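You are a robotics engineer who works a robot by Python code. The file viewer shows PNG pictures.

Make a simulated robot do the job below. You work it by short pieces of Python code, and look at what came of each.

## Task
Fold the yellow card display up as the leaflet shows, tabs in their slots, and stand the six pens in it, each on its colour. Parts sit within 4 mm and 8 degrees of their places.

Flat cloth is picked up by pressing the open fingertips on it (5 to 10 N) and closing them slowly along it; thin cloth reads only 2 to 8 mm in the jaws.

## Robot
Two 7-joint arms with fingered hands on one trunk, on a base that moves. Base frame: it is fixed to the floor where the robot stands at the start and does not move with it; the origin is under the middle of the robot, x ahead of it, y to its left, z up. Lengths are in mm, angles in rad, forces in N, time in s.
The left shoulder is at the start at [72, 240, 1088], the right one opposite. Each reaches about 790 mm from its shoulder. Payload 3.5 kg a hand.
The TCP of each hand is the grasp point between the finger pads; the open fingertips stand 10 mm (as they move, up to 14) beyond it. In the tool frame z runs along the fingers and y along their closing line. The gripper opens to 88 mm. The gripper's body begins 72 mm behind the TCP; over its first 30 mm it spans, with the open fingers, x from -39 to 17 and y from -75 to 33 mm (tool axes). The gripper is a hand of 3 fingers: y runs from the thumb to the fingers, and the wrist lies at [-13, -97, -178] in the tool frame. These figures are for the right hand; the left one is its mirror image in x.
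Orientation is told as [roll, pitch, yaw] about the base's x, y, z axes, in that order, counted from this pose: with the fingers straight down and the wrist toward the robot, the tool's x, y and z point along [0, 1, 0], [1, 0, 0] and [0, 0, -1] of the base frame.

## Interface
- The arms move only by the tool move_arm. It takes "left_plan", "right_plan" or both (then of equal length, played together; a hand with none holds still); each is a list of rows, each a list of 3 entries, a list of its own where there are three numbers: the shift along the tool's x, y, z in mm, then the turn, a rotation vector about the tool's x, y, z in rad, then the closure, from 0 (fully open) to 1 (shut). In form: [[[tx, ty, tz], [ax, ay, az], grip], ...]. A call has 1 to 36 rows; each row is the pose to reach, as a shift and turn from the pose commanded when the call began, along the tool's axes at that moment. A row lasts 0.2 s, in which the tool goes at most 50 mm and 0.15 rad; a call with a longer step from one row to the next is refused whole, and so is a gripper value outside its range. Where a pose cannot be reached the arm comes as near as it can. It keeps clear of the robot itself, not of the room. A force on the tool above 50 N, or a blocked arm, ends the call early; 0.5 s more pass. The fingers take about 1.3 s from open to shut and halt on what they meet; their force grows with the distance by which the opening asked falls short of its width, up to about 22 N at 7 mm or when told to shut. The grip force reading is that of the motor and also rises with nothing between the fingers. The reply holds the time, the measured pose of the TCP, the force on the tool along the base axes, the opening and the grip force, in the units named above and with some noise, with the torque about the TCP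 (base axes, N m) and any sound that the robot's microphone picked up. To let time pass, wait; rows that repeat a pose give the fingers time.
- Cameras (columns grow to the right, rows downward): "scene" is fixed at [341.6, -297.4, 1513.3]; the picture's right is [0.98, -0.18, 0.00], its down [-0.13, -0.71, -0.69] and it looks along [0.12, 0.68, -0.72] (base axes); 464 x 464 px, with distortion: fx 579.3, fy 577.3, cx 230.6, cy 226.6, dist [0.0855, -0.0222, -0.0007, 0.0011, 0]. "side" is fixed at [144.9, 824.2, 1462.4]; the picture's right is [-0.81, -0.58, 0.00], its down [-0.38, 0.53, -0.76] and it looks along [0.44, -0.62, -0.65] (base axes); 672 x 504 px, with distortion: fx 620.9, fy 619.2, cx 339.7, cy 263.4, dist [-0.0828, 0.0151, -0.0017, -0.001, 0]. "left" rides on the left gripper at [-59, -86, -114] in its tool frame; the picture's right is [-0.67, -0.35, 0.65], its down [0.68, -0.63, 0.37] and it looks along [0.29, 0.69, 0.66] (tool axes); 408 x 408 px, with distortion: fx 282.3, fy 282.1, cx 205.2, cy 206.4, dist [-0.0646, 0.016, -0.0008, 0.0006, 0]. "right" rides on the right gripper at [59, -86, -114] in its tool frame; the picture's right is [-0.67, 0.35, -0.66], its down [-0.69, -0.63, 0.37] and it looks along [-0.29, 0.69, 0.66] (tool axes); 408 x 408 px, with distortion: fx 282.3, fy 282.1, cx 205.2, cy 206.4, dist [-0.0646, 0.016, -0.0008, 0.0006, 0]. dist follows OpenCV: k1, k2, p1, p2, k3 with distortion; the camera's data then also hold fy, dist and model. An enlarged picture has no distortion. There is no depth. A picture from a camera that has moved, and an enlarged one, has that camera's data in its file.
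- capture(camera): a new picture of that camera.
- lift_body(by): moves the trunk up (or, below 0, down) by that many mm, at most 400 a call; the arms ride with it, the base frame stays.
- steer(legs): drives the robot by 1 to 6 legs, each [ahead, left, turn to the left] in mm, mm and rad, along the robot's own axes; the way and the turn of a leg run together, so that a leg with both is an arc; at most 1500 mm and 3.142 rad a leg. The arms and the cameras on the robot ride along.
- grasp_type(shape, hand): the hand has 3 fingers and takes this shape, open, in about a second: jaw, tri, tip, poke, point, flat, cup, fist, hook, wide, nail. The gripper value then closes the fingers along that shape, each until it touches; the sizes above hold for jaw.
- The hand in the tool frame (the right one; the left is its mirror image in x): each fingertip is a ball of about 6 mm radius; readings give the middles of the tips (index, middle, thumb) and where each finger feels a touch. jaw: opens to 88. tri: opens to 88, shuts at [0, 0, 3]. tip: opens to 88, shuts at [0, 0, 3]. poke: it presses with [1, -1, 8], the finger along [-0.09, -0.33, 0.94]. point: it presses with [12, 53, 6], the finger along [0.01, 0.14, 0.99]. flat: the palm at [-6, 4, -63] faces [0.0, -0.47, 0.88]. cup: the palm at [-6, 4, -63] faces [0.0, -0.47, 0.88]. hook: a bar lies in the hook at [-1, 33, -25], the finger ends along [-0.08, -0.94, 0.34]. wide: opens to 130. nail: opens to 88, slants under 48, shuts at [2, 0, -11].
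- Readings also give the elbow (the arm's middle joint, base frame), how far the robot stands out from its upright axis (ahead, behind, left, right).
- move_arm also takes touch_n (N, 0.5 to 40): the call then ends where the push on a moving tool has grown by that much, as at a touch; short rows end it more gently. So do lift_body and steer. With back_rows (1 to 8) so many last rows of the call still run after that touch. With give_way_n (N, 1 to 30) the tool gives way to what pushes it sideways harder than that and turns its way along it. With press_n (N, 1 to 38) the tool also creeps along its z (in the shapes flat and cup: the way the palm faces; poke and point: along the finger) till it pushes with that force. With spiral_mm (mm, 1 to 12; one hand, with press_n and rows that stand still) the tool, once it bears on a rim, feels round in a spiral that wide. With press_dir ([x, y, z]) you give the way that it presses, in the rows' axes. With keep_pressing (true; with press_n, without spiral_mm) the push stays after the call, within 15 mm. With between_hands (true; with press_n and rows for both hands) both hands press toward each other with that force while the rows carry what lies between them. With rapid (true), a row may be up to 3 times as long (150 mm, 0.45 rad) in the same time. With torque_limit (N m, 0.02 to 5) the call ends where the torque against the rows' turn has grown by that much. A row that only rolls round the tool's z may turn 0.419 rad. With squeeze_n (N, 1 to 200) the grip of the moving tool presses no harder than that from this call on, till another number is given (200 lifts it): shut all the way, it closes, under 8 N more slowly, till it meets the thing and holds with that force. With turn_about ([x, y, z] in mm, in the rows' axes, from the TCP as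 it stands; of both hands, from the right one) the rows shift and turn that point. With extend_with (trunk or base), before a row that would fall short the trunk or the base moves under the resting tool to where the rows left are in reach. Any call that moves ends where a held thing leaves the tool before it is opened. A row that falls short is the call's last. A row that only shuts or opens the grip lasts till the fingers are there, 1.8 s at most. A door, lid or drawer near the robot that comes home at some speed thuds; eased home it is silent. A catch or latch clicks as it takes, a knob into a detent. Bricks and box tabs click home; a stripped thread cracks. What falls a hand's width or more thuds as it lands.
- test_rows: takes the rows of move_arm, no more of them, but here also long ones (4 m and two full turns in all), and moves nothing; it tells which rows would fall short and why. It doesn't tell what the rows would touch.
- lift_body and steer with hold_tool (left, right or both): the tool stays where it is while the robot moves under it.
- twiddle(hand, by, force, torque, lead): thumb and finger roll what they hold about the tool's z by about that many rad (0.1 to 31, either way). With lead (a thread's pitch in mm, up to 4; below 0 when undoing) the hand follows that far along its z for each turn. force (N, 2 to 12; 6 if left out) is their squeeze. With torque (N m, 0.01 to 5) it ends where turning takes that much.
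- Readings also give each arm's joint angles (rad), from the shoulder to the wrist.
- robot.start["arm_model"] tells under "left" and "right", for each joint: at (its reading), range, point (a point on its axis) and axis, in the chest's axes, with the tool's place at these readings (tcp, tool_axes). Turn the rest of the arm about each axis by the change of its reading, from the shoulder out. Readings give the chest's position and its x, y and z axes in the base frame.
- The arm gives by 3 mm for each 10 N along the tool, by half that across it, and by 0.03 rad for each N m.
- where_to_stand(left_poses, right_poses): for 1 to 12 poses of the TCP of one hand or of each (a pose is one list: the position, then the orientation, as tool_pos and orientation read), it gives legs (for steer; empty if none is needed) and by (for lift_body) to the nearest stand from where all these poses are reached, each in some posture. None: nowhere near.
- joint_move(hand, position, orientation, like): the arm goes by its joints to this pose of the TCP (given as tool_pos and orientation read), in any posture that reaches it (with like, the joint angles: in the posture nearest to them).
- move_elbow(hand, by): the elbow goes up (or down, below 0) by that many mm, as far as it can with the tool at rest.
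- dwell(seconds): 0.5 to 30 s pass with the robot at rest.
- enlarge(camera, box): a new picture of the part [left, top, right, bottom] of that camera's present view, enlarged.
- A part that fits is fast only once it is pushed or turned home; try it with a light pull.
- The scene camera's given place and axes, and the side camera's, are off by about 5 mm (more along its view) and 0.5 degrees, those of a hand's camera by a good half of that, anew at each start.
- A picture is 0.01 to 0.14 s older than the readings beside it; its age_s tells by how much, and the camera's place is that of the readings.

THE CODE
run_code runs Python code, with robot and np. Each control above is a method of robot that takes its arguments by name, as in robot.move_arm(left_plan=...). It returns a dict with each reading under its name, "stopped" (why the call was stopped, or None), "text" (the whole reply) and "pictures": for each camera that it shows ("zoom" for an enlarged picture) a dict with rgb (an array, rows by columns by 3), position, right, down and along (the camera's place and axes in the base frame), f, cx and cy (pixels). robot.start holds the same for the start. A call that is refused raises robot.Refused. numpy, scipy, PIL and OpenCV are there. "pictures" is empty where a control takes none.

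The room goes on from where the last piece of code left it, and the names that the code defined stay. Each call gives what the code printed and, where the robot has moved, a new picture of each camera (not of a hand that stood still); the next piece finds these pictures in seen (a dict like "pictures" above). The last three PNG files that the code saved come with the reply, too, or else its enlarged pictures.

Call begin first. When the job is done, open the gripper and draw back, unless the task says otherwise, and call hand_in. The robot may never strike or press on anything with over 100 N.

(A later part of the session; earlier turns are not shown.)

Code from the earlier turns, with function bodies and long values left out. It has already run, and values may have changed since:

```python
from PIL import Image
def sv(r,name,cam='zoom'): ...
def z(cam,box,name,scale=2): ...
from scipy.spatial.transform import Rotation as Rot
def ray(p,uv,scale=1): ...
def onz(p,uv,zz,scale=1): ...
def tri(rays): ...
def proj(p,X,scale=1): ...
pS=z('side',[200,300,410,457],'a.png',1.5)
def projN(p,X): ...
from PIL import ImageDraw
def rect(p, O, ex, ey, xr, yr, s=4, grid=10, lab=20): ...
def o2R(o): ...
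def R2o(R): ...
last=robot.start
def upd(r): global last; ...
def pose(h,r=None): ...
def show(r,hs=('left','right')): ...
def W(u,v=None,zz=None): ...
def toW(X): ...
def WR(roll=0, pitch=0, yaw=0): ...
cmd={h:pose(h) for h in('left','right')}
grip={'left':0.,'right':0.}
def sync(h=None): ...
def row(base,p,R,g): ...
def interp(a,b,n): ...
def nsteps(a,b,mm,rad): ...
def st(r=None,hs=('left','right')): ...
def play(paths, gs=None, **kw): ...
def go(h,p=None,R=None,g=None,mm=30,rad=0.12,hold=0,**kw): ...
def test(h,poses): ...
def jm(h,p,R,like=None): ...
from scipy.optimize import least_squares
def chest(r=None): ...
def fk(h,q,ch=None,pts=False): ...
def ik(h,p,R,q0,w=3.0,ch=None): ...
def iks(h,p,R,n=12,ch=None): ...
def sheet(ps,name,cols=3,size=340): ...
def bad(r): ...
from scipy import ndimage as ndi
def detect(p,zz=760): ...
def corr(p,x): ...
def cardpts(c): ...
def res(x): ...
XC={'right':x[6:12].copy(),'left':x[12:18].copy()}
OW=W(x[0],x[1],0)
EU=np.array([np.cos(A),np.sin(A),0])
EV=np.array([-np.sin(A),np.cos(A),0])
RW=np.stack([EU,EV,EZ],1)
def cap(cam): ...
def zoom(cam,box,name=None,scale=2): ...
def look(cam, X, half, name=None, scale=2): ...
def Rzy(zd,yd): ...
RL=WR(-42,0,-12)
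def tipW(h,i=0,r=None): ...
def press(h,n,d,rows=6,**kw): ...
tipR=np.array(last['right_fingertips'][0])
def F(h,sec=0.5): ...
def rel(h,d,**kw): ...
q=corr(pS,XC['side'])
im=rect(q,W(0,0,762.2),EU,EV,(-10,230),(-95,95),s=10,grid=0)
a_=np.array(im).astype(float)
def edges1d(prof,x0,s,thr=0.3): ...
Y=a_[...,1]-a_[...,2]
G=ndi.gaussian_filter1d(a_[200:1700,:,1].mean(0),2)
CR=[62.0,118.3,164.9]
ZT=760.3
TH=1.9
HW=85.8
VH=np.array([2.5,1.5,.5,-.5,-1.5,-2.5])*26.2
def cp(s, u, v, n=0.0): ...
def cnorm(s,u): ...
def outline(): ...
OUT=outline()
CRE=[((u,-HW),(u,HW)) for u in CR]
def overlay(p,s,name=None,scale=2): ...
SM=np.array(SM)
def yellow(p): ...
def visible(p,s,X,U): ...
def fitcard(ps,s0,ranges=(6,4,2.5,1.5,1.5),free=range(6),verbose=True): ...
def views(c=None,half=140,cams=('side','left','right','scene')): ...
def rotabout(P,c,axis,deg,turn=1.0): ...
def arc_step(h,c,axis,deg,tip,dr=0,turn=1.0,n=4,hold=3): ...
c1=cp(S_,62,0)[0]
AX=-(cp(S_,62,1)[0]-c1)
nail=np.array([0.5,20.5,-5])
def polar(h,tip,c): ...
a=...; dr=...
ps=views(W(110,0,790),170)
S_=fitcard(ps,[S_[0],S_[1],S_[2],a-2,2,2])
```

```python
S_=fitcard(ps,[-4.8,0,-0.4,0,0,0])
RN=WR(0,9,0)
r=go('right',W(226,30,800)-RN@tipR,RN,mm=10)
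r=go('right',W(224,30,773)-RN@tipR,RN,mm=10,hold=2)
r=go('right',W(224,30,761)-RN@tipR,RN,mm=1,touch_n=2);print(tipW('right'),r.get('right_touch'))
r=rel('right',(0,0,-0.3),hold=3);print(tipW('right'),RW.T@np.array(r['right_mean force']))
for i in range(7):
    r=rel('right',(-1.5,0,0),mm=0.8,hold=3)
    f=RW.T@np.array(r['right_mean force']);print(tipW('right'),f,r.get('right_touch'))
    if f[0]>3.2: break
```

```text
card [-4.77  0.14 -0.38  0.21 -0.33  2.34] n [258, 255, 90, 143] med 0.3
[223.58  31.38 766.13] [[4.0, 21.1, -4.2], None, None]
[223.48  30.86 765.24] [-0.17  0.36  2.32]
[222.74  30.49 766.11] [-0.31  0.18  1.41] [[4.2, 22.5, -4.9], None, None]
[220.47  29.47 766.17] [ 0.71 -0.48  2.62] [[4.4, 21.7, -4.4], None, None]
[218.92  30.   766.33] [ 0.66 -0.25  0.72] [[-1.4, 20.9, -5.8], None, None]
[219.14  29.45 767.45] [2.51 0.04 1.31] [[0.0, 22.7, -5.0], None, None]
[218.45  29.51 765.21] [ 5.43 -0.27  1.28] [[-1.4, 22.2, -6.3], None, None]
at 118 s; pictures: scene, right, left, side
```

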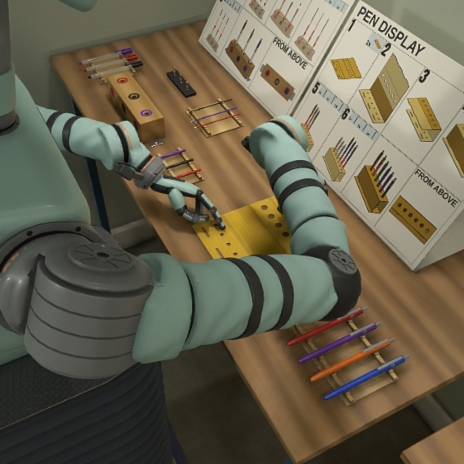

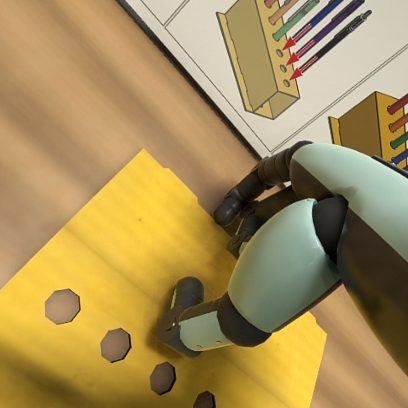

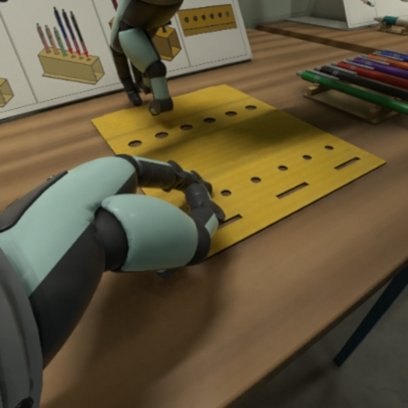

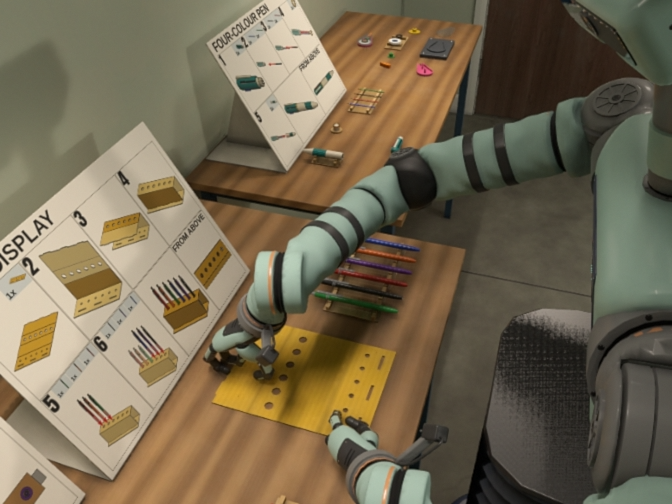

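```python
def slide(h,d,n,pn,pd,**kw):
    R=cmd[h][1];dd=R.T@(RW@np.array(pd,float));dd/=np.linalg.norm(dd);D=R.T@(RW@np.array(d,float))
    rows=[[[float(a) for a in D*(i+1)/n],[0,0,0],grip[h]] for i in range(n)]
    r=upd(robot.move_arm(**{h+'_plan':rows},press_n=pn,press_dir=[float(a) for a in dd],**kw));sync(h);return r
c1=cp(S_,62,0)[0];AX=-(cp(S_,62,1)[0]-c1)
r=slide('right',(0,0,18),18,3.5,(-1,0,0));st(hs=['right']);print(np.array(polar('right',nail,c1)))
ps=views(W(110,0,790),170)
S_=fitcard(ps,[S_[0],S_[1],S_[2],3,3,3])
overlay(ps[0],S_,'a.png');overlay(ps[1],S_,'b.png');look('right',pose('right')[0]+pose('right')[1]@nail,30,'c.png')
```

```text
t 121.7 stopped: None
  right [193.25  30.14 777.8 ] [0.34 9.34 0.04] F [0.5  0.26 0.8 ] w 35.7 gf 0.0 elb [  27. -257.  965.] q [1.351, 0.318, -1.115, 1.447, 1.234, -1.817, 1.894]
  >> left_still pressing with: 10
  >> left_touch: [[-9.3, 57.6, 4.5], -, -]
  >> right_touch: [[-2.6, 19.8, -4.9], -, -]
  >> right joints allow a turn about the tool's z of: [1.222, -2.094]
[  6.6  158.1    0.59   0.74]
card [-4.7   0.17 -0.29  3.84  2.72  2.99] n [255, 199, 68, 143] med 0.42
at 122 s; pictures: scene, right, left, side, a.png, b.png, c.png
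```

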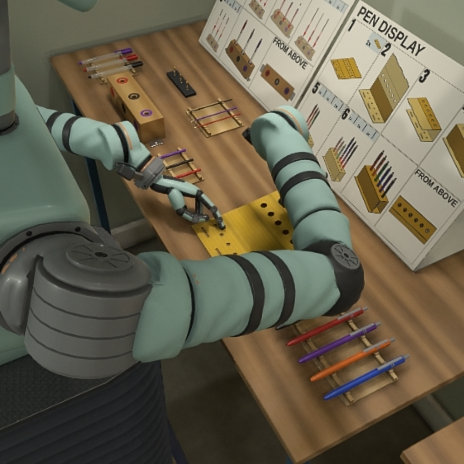

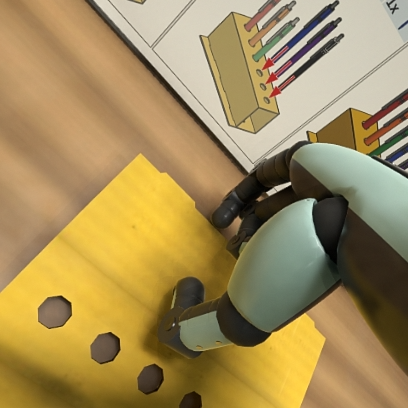

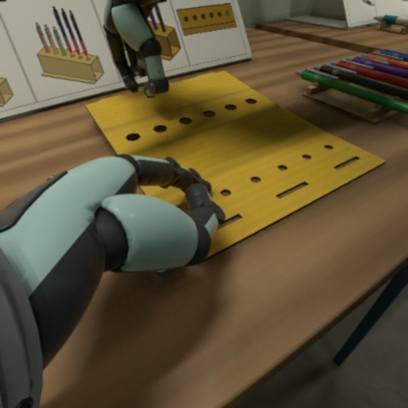

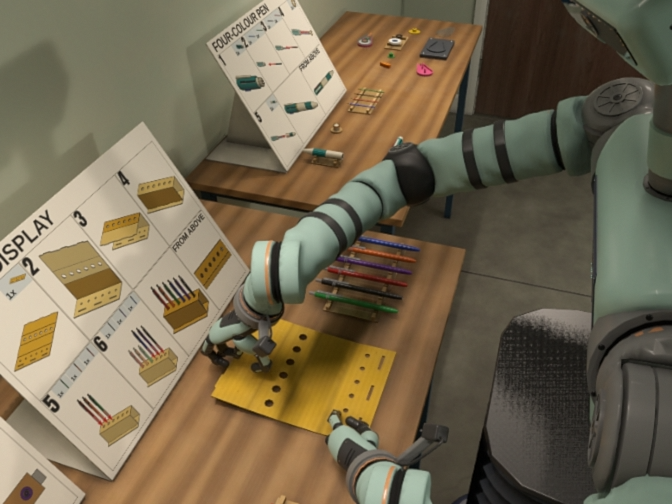

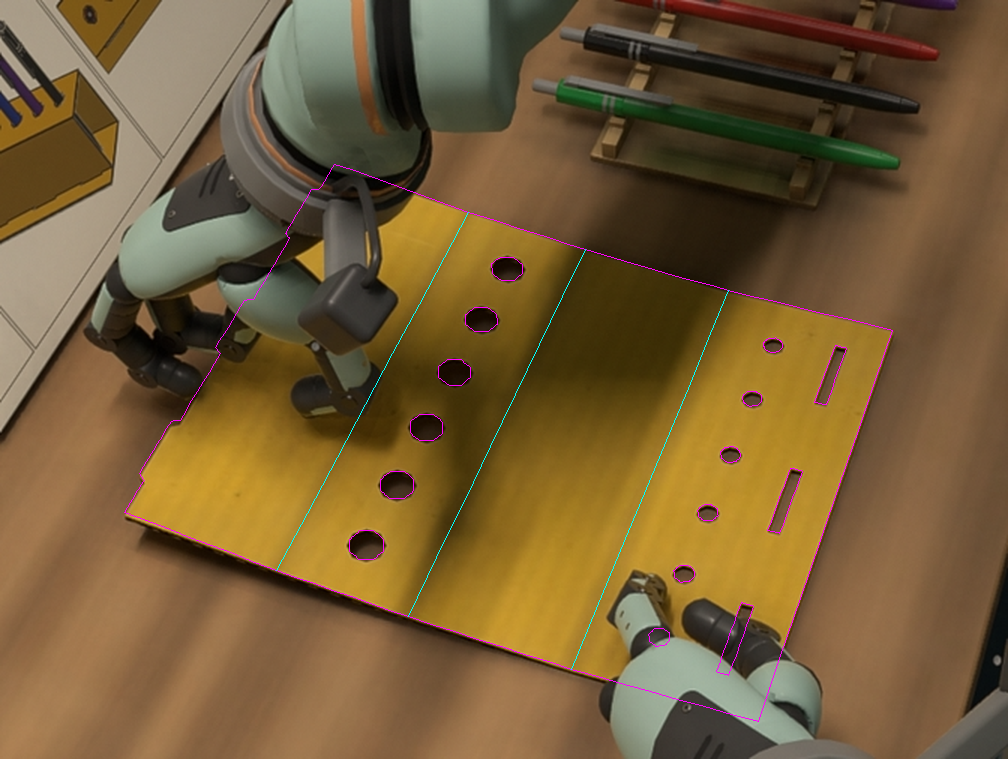

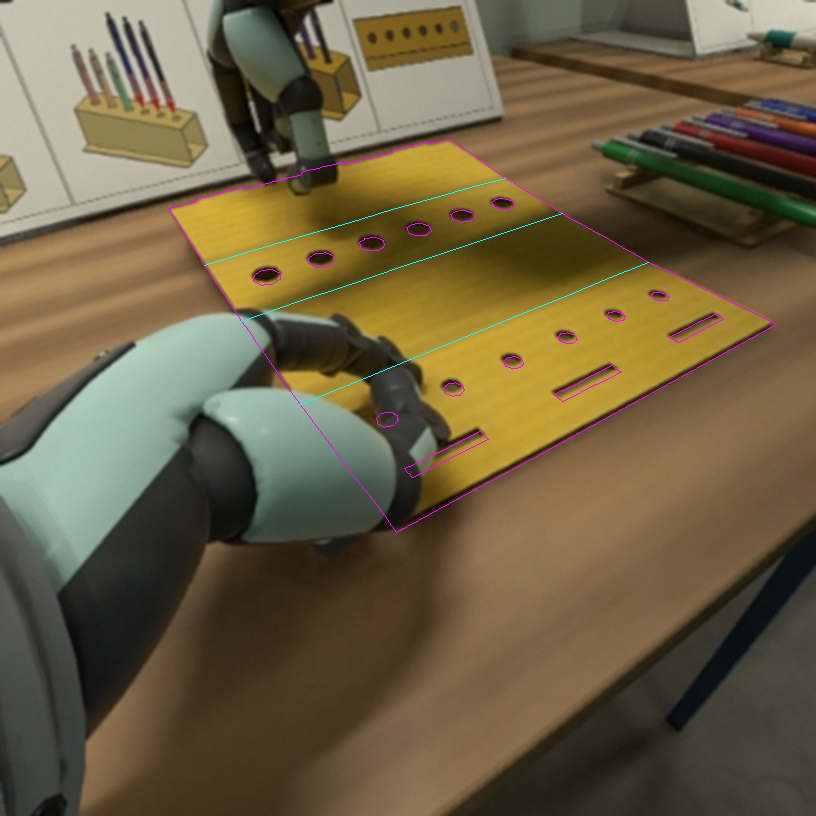

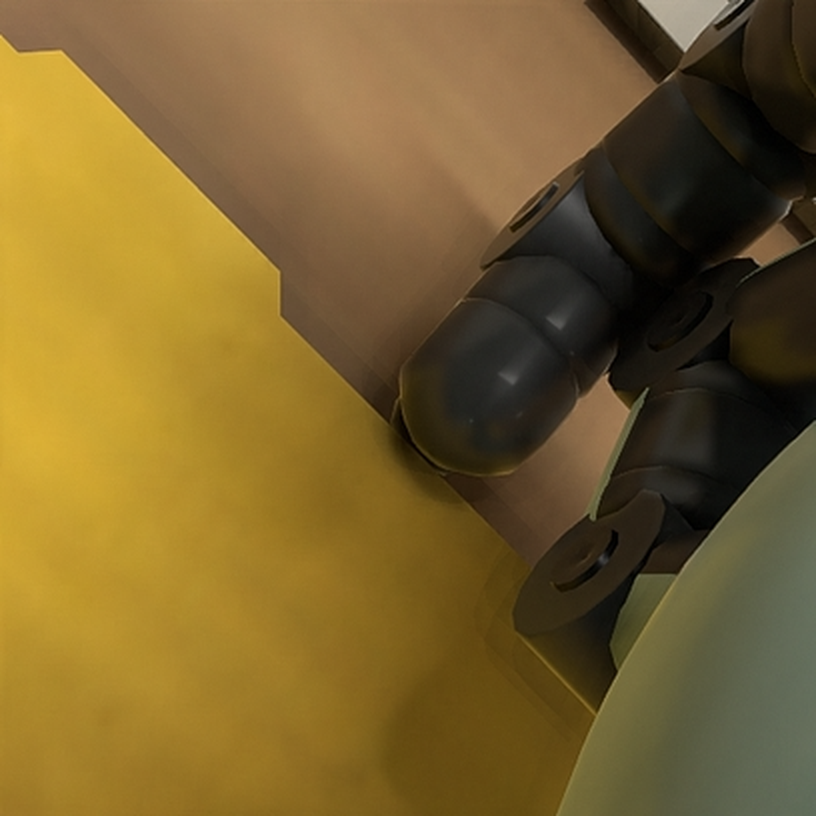

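```python
def arc_press(h,c,axis,deg,tip,n,pn,turn=0.,**kw):
    p,R=cmd[h];X=p+R@tip;rows=[]
    for t in np.arange(1,n+1)/n:
        Q,Q2=rotabout(None,c,axis,deg*t,turn);Xn=c+Q@(X-c);Rn=Q2@R;rows.append(row(cmd[h],Xn-Rn@tip,Rn,grip[h]))
    d=rotabout(None,c,axis,deg/2)[0]@(X-c);d-=axis*(d@axis);d=-R.T@d/np.linalg.norm(d)
    r=upd(robot.move_arm(**{h+'_plan':rows},press_n=pn,press_dir=[float(a) for a in d],**kw));sync(h);return r
r=arc_press('right',c1,AX,24,nail,26,3.0);st(hs=['right']);print(np.array(polar('right',nail,c1)))
ps=views(W(110,0,800),170)
best=[]
overlay(ps[0],[S_[0],S_[1],S_[2],20,12,10],'a.png');overlay(ps[1],[S_[0],S_[1],S_[2],20,12,10],'b.png');look('right',pose('right')[0]+pose('right')[1]@nail,30,'c.png')
```

```text
t 127.3 stopped: None
  right [152.44  28.31 832.5 ] [ 0.34  9.17 -0.02] F [-0.13  0.25 -0.2 ] w 36.3 gf 0.0 elb [  33. -267.  994.] q [1.415, 0.375, -1.094, 1.679, 1.447, -2.066, 2.138]
  >> left_still pressing with: 10
  >> left_touch: [[-9.0, 56.8, 4.4], -, -]
  >> right joints allow a turn about the tool's z of: [1.047, -2.618]
[ 32.1  137.23  -0.22  -0.1 ]
at 127 s; pictures: scene, right, side, a.png, b.png, c.png
```

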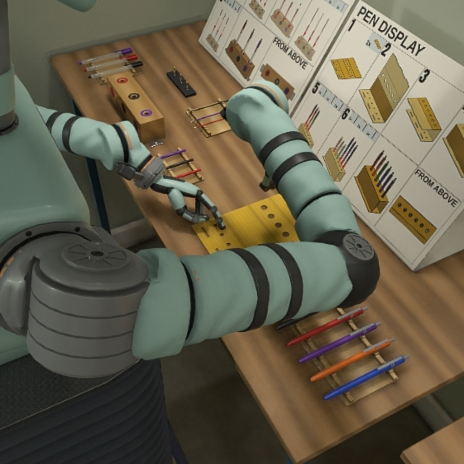

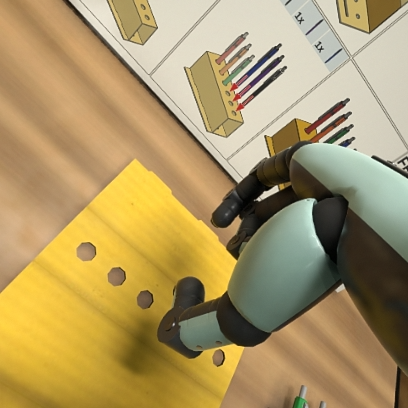

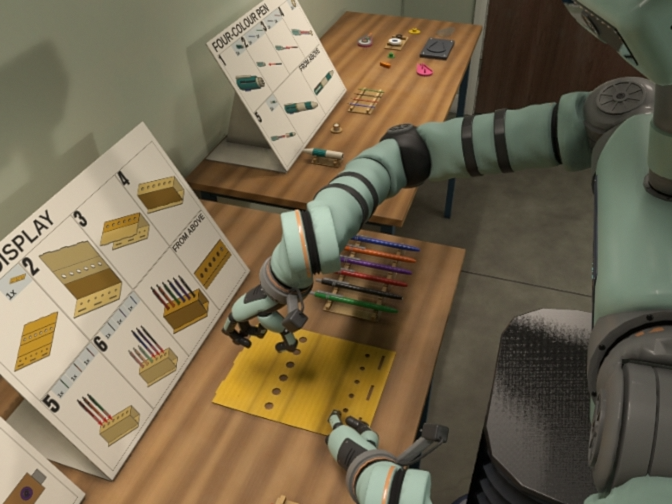

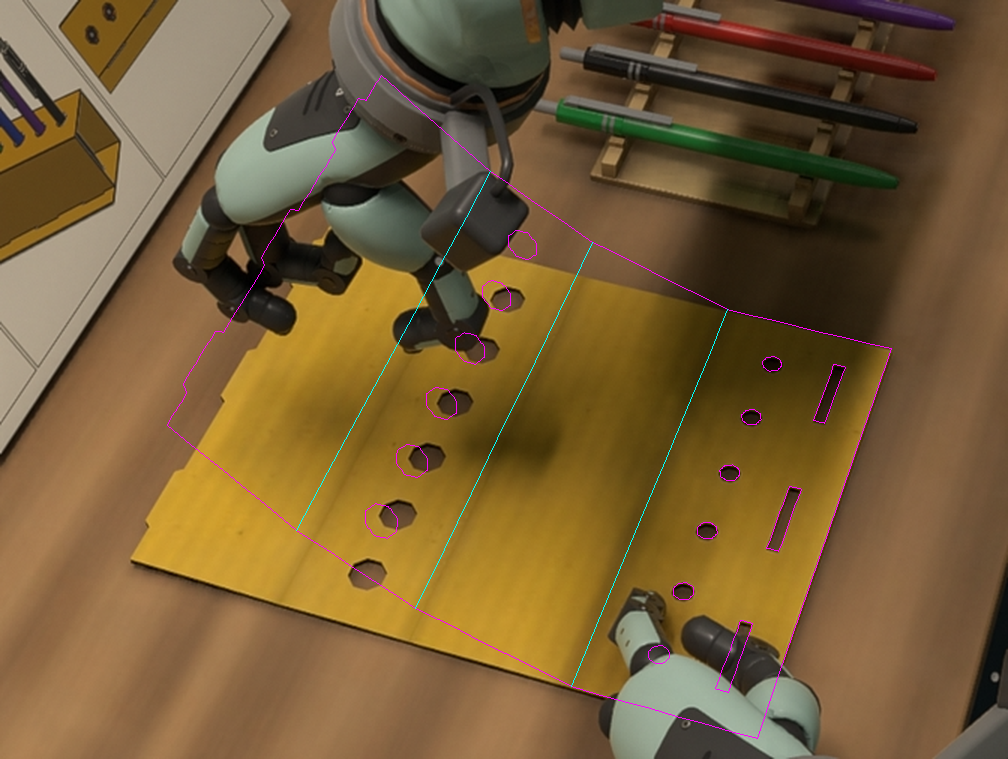

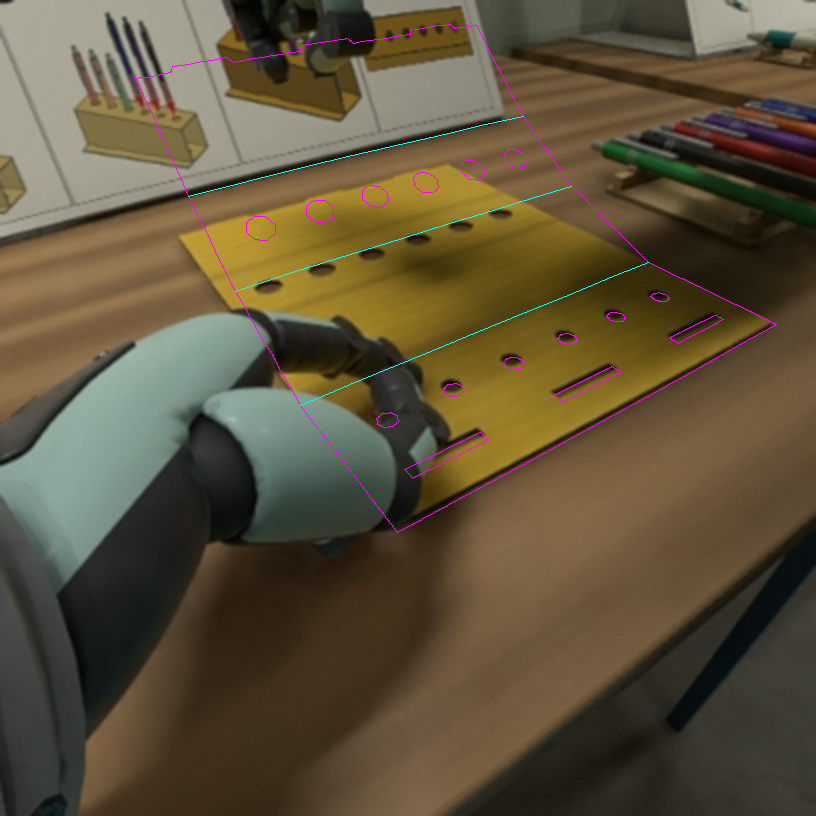

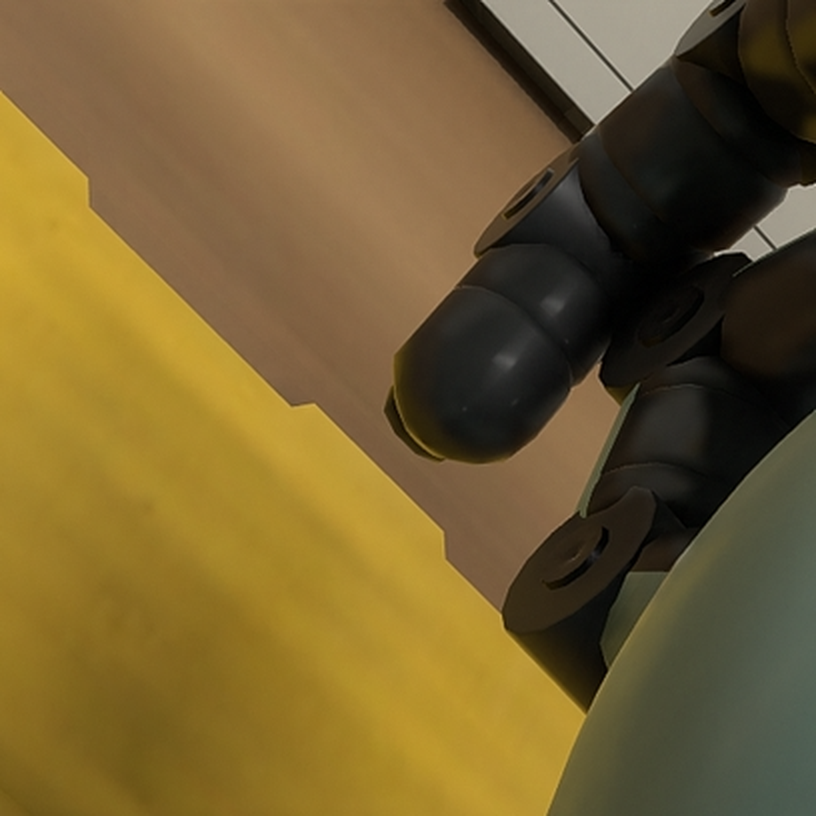

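```python
S_=fitcard(ps,[-4.8,0,-0.4,0,0,0])
def nail_to_edge(v=30):
    ue=toW(cp(S_,219.7,v)[0])[0]
    go('right',W(ue+10,v,cmd['right'][0][2]+8)-RN@tipR,RN,mm=15)
    go('right',W(ue+9,v,773)-RN@tipR,RN,mm=12,hold=2)
    r=go('right',W(ue+9,v,761)-RN@tipR,RN,mm=1,touch_n=2);print(tipW('right'),r.get('right_touch'))
    r=rel('right',(0,0,-0.7),hold=3);print(tipW('right'),RW.T@np.array(r['right_mean force']))
    for i in range(9):
        r=rel('right',(-1.3,0,0),mm=0.7,hold=3)
        f=RW.T@np.array(r['right_mean force']);print(tipW('right'),f,r.get('right_touch'))
        if f[0]>3.2: break
nail_to_edge()
c1=cp(S_,62,0)[0];AX=-(cp(S_,62,1)[0]-c1)
def spiral(h,c,axis,tip,ths,drs,pitches):
    p,R=cmd[h];X=p+R@tip;d=X-c;ax=axis*(d@axis);rad=d-ax;L=np.linalg.norm(rad);P=[]
    for th,dr,pt in zip(ths,drs,pitches):
        Xn=c+ax+Rot.from_rotvec(axis*np.radians(th)).as_matrix()@rad*(1+dr/L);Rn=Rot.from_rotvec(-axis*np.radians(pt)).as_matrix()@R;P.append((Xn-Rn@tip,Rn))
    return P
ths=np.r_[np.linspace(0.3,4,9),np.linspace(4.7,20,19)]
P=spiral('right',c1,AX,nail,ths,-np.maximum(0,ths-1)*0.5,np.maximum(0,ths-4)*0.7)
r=play({'right':P+[P[-1]]*3});st(hs=['right']);print(np.array(polar('right',nail,c1)))
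ps=views(W(110,0,800),170)
overlay(ps[0],[S_[0],S_[1],S_[2],0,20,25],'a.png');overlay(ps[1],[S_[0],S_[1],S_[2],0,20,25],'b.png');look('right',pose('right')[0]+pose('right')[1]@nail,30,'c.png')
```

```text
card [-4.8  -0.16 -0.13  0.47 -0.6   3.89] n [260, 219, 91, 131] med 0.4
[223.56  30.91 764.74] [[3.9, 20.9, -3.2], None, None]
[222.91  30.76 765.25] [ 0.32 -0.02  1.42]
[223.08  31.97 765.95] [0.45 0.11 1.72] [[4.4, 21.0, -3.7], None, None]
[220.69  31.28 765.98] [0.8  0.58 2.55] [[4.6, 20.9, -4.3], None, None]
[220.    31.24 765.9 ] [ 0.09 -0.27  1.8 ] [[4.2, 20.7, -3.9], None, None]
[219.31  32.26 767.06] [2.07 0.57 3.81] [[2.8, 21.6, -4.6], None, None]
[218.15  31.61 768.35] [ 1.94 -0.1   2.37] [[3.2, 20.7, -5.8], None, None]
[218.17  31.39 767.08] [3.87 0.49 3.33] [[2.6, 21.8, -5.3], None, None]
t 148.1 stopped: None
  right [173.    31.17 811.  ] [-0.29 19.94  0.21] F [ 3.85 -0.4   1.43] w 34.5 gf 0.0 elb [  36. -248.  984.] q [1.414, 0.312, -1.033, 1.415, 1.539, -1.993, 1.909]
  >> left_still pressing with: 10
  >> left_touch: [[-8.8, 59.8, 2.0], -, -]
  >> right joints allow a turn about the tool's z of: [1.222, -1.92]
[ 19.14 144.78   4.11   0.09]
at 148 s; pictures: scene, right, left, side, a.png, b.png, c.png
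```

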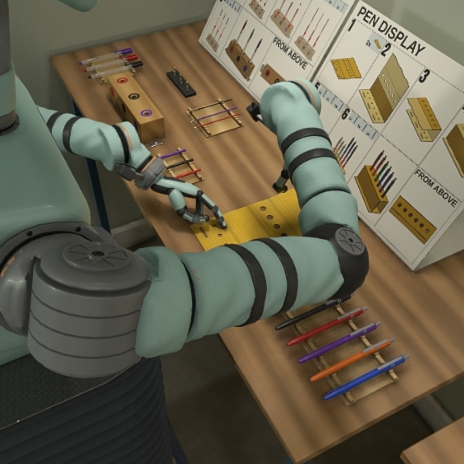

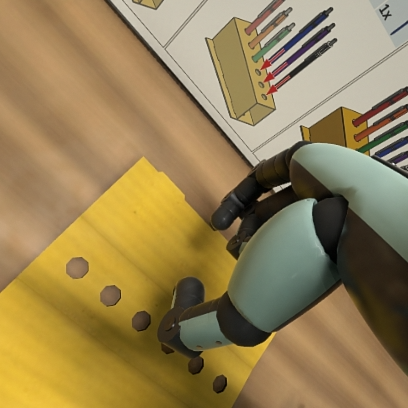

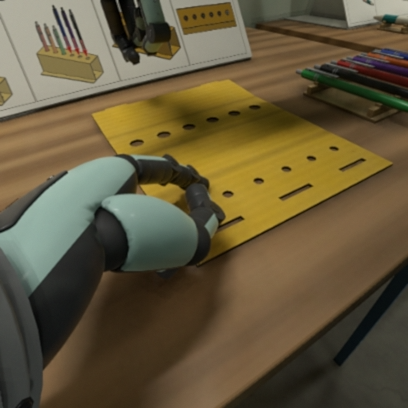

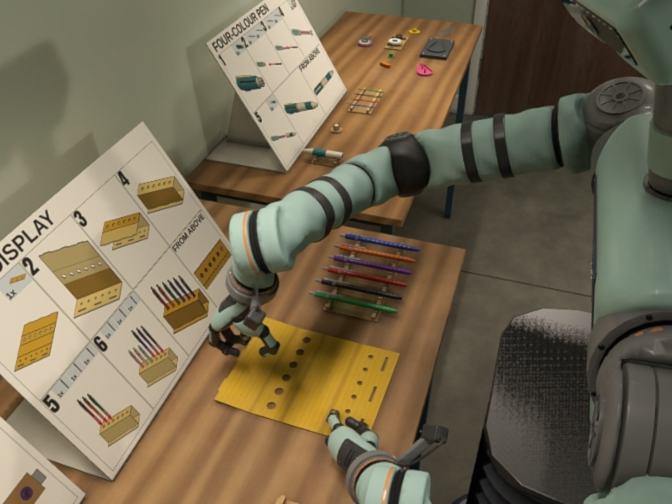

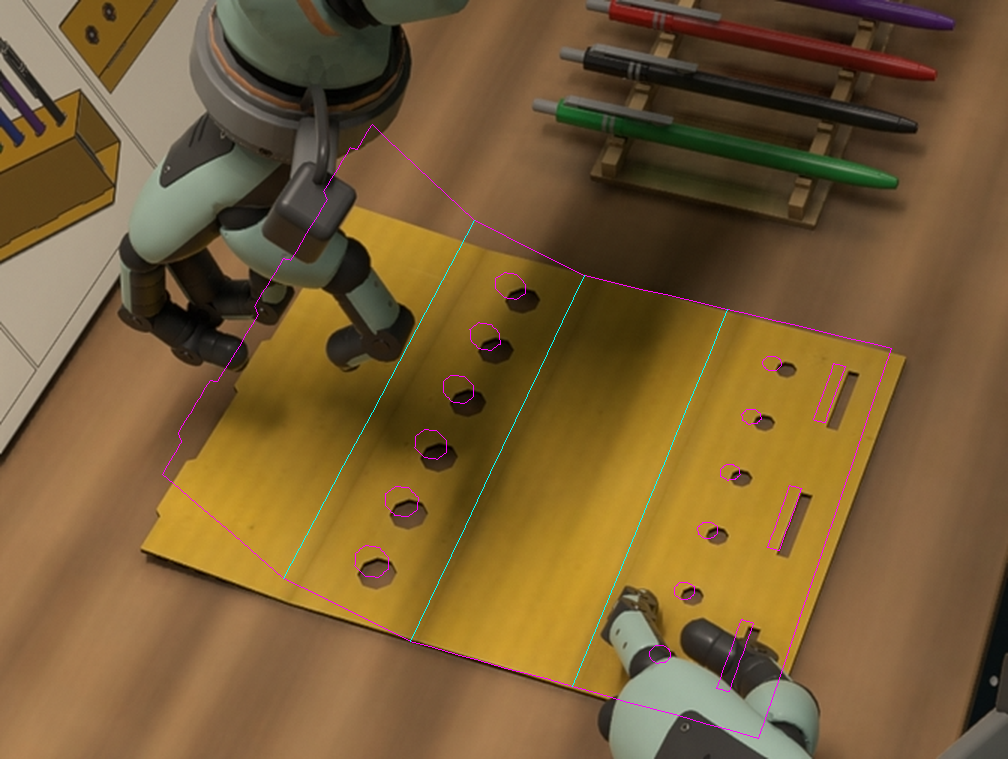

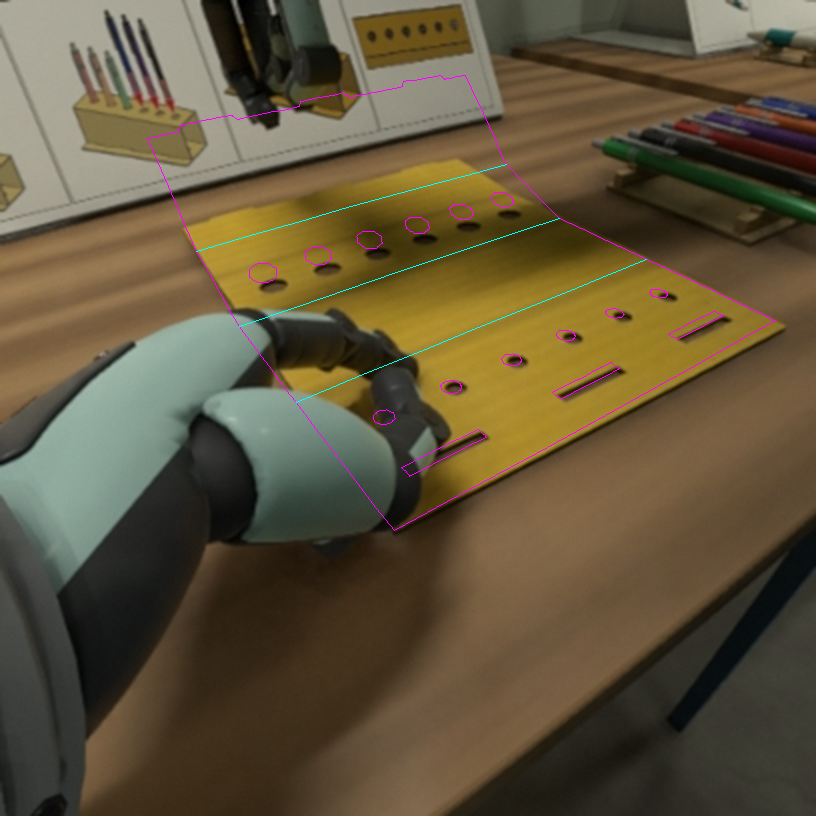

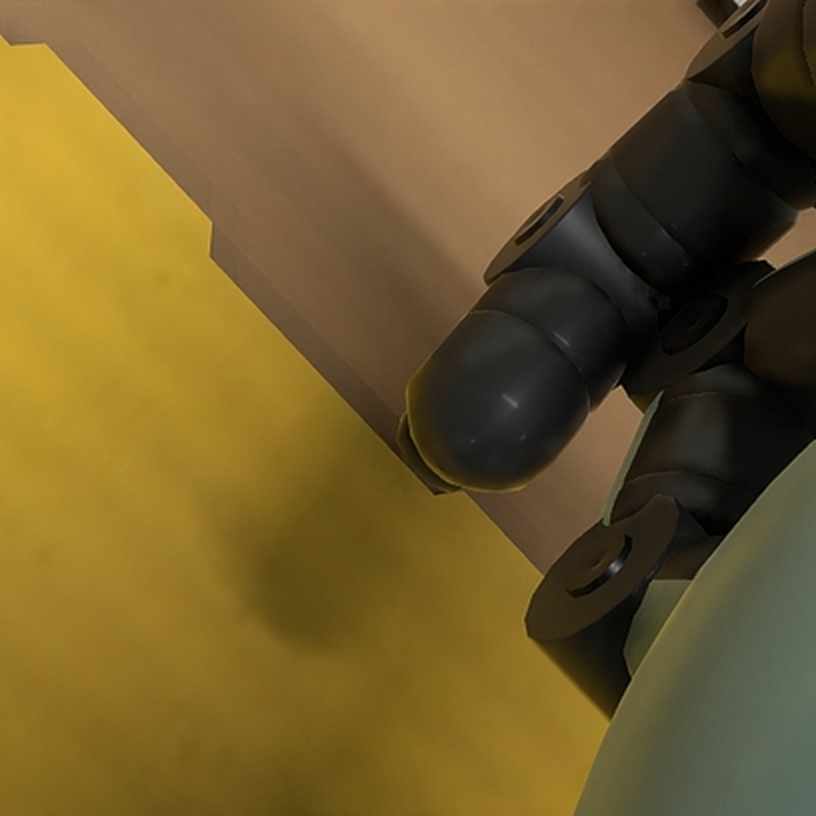

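```python
print(F('right'),F('left'))
ps=views(W(110,0,780),170)
S_=fitcard(ps,[-9,0,-1,0,1,9]);print(toW(cp(S_,219.7,30)[0]))
overlay(ps[0],S_,'a.png');look('side',W(180,80,765),50,'b.png');look('scene',W(180,-80,765),60,'c.png')
```

```text
[-0.43  0.46 -0.17] [ 0.22 -0.75 10.44]
card [-9.23  1.81 -1.38  0.81 -2.06  8.52] n [282, 257, 91, 123] med 0.33
[210.67  26.5  767.96]
at 149 s; pictures: scene, side, a.png, b.png, c.png
```

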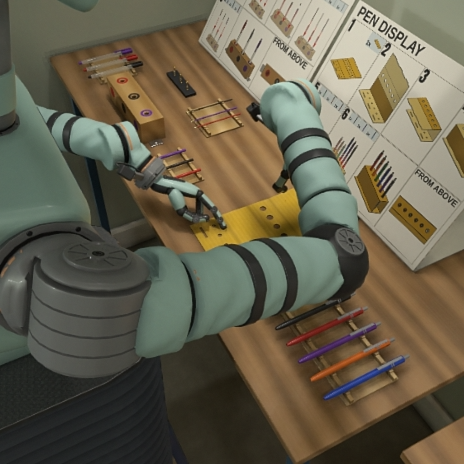

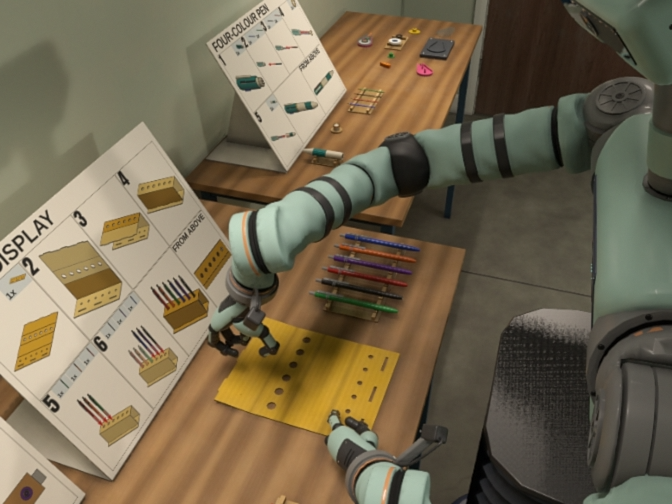

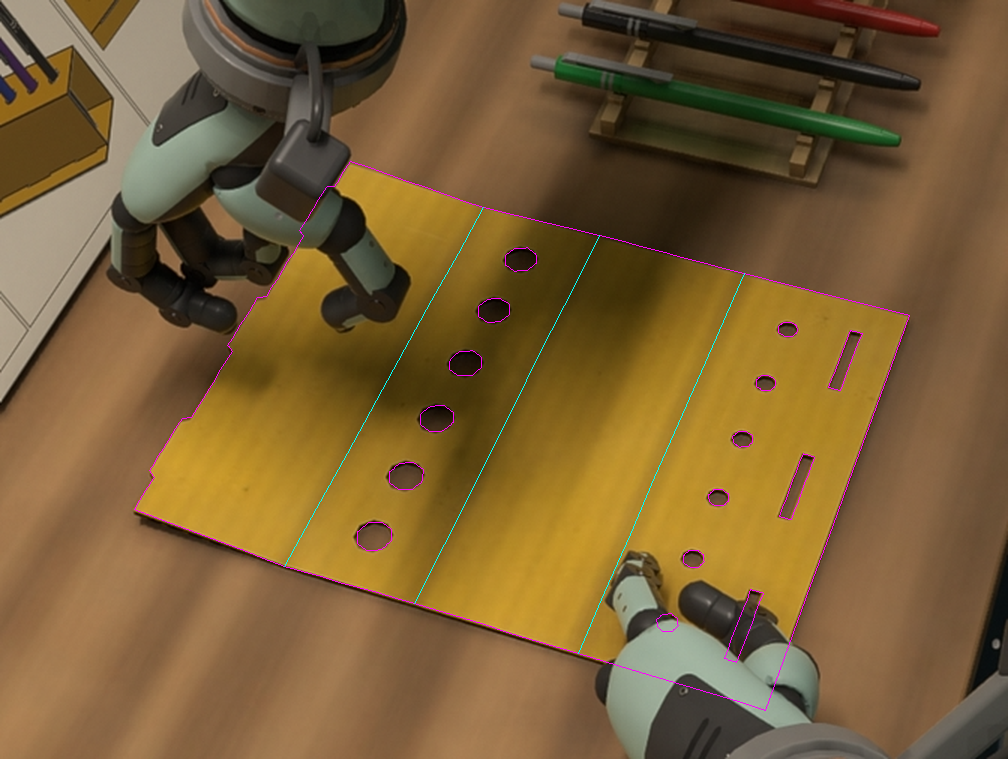

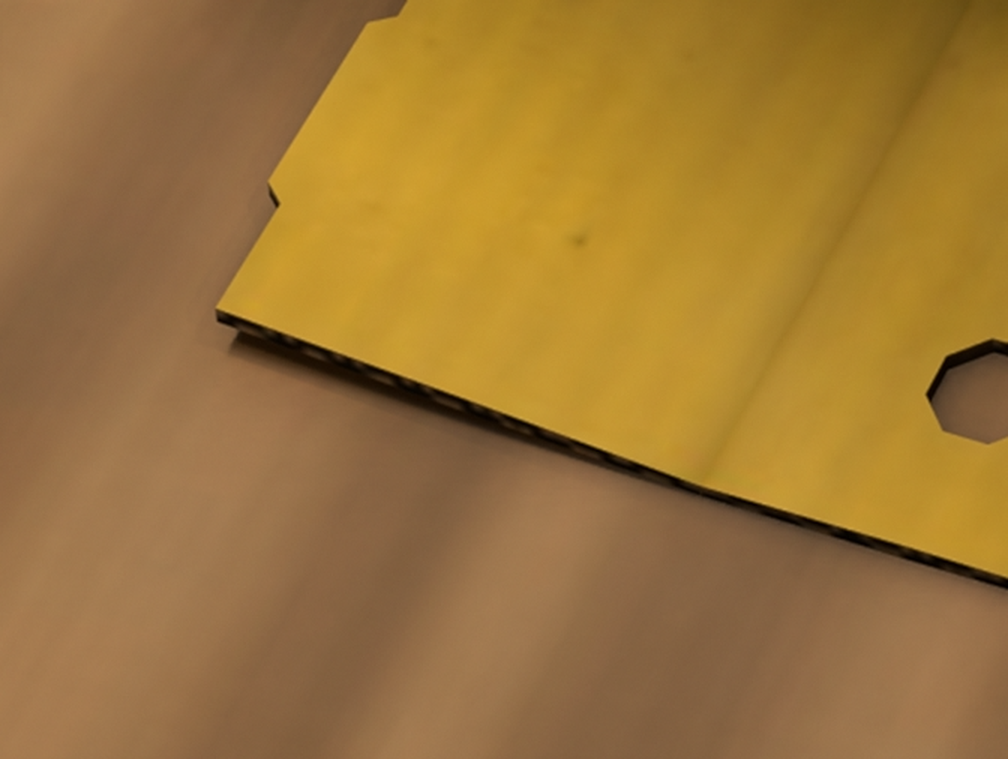

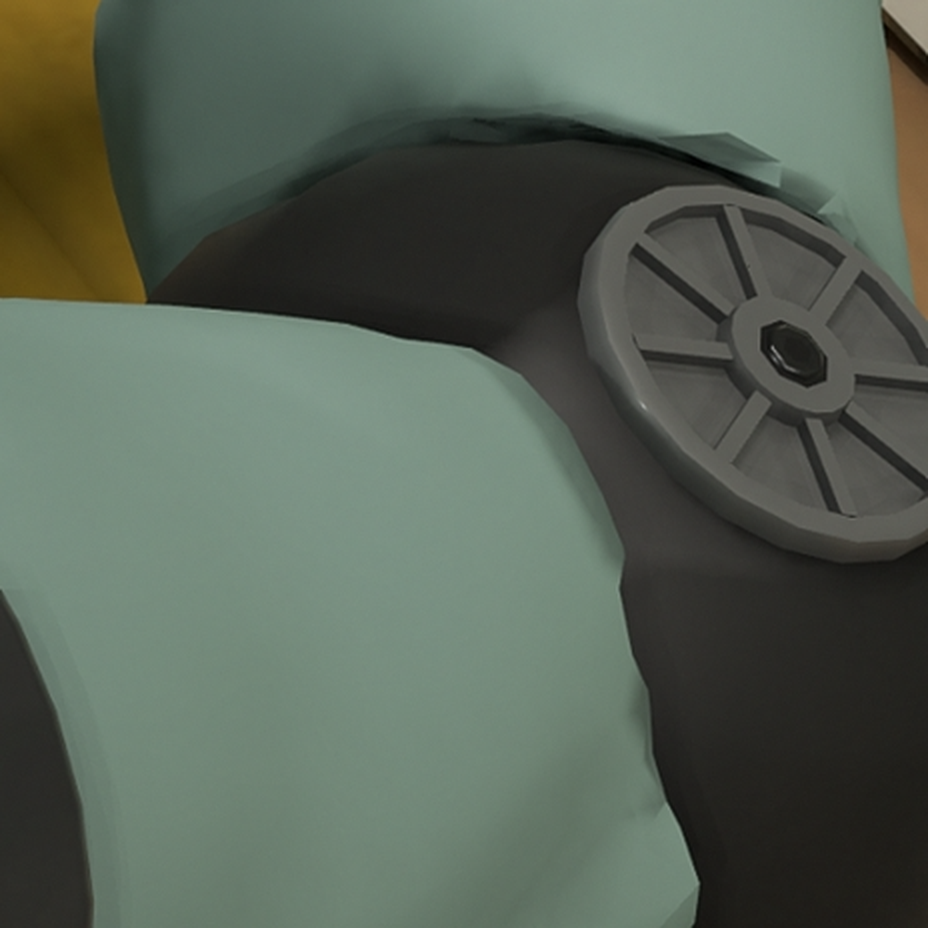

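```python
def left_hold(u,v,n=14,R=None,lift=True):
    R=RL if R is None else R
    sync('left')
    if lift: rel('left',(0,0,7),mm=3)
    X=cp(S_,u,v)[0];tp=np.array(last['left_fingertips'][0])
    go('left',X+[0,0,14]-R@tp,R,mm=6,hold=2)
    tp=np.array(last['left_fingertips'][0])
    go('left',X+[0,0,2]-R@tp,R,mm=1.5,touch_n=3)
    r=press('left',n,(0,0,-1),rows=12,keep_pressing=True);print('left tip',tipW('left'),RW.T@np.array(r['left_mean force']))
left_hold(46,45)
RN=WR(0,16,0)
ue=toW(cp(S_,219.7,30)[0])[0]
go('right',W(ue+14,30,800)-RN@tipR,RN,mm=15)
go('right',W(ue+13,30,775)-RN@tipR,RN,mm=12,hold=2)
r=go('right',W(ue+13,30,761)-RN@tipR,RN,mm=1,touch_n=2);print(tipW('right'),r.get('right_touch'))
for i in range(12):
    r=rel('right',(-1.5,0,0),mm=0.8,hold=3)
    f=RW.T@np.array(r['right_mean force']);print(tipW('right'),f,r.get('right_touch'))
    if f[0]>3.5: break
look('left',W(ue,27,768),30,'a.png');look('side',W(ue-20,50,768),70,'b.png');look('right',W(ue,27,768),30,'c.png')
```

```text
left tip [ 37.14  43.32 766.3 ] [-1.79  1.35 11.26]
[225.53  30.61 766.74] [[3.6, 28.4, -6.3], None, None]
[224.42  30.44 766.04] [0.34 0.05 0.99] [[3.1, 27.8, -5.7], None, None]
[221.34  31.1  766.99] [ 0.64 -0.57  2.15] [[3.3, 27.4, -4.8], None, None]
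[221.65  31.09 767.37] [0.01 0.27 0.15] None
[219.33  32.04 767.27] [0.06 0.08 0.23] [[2.9, 28.0, -6.4], None, None]
[217.98  30.98 766.18] [-0.25 -0.03  0.39] None
[217.81  31.45 767.88] [-0.3  -0.3   0.22] None
[214.43  31.38 767.48] [-0.15  0.22 -0.43] None
[214.01  32.04 767.08] [-0.28  0.01  0.05] None
[213.27  33.01 765.98] [0.21 0.35 0.26] None
[211.13  31.69 765.8 ] [1.01 0.06 0.89] [[1.7, 24.1, -7.5], None, None]
[209.22  31.05 766.09] [1.98 0.18 0.29] [[0.9, 20.9, -9.5], None, None]
[208.33  31.52 765.54] [ 3.96 -0.07  1.15] [[1.1, 21.0, -9.3], None, None]
at 176 s; pictures: scene, right, left, side, a.png, b.png, c.png
```

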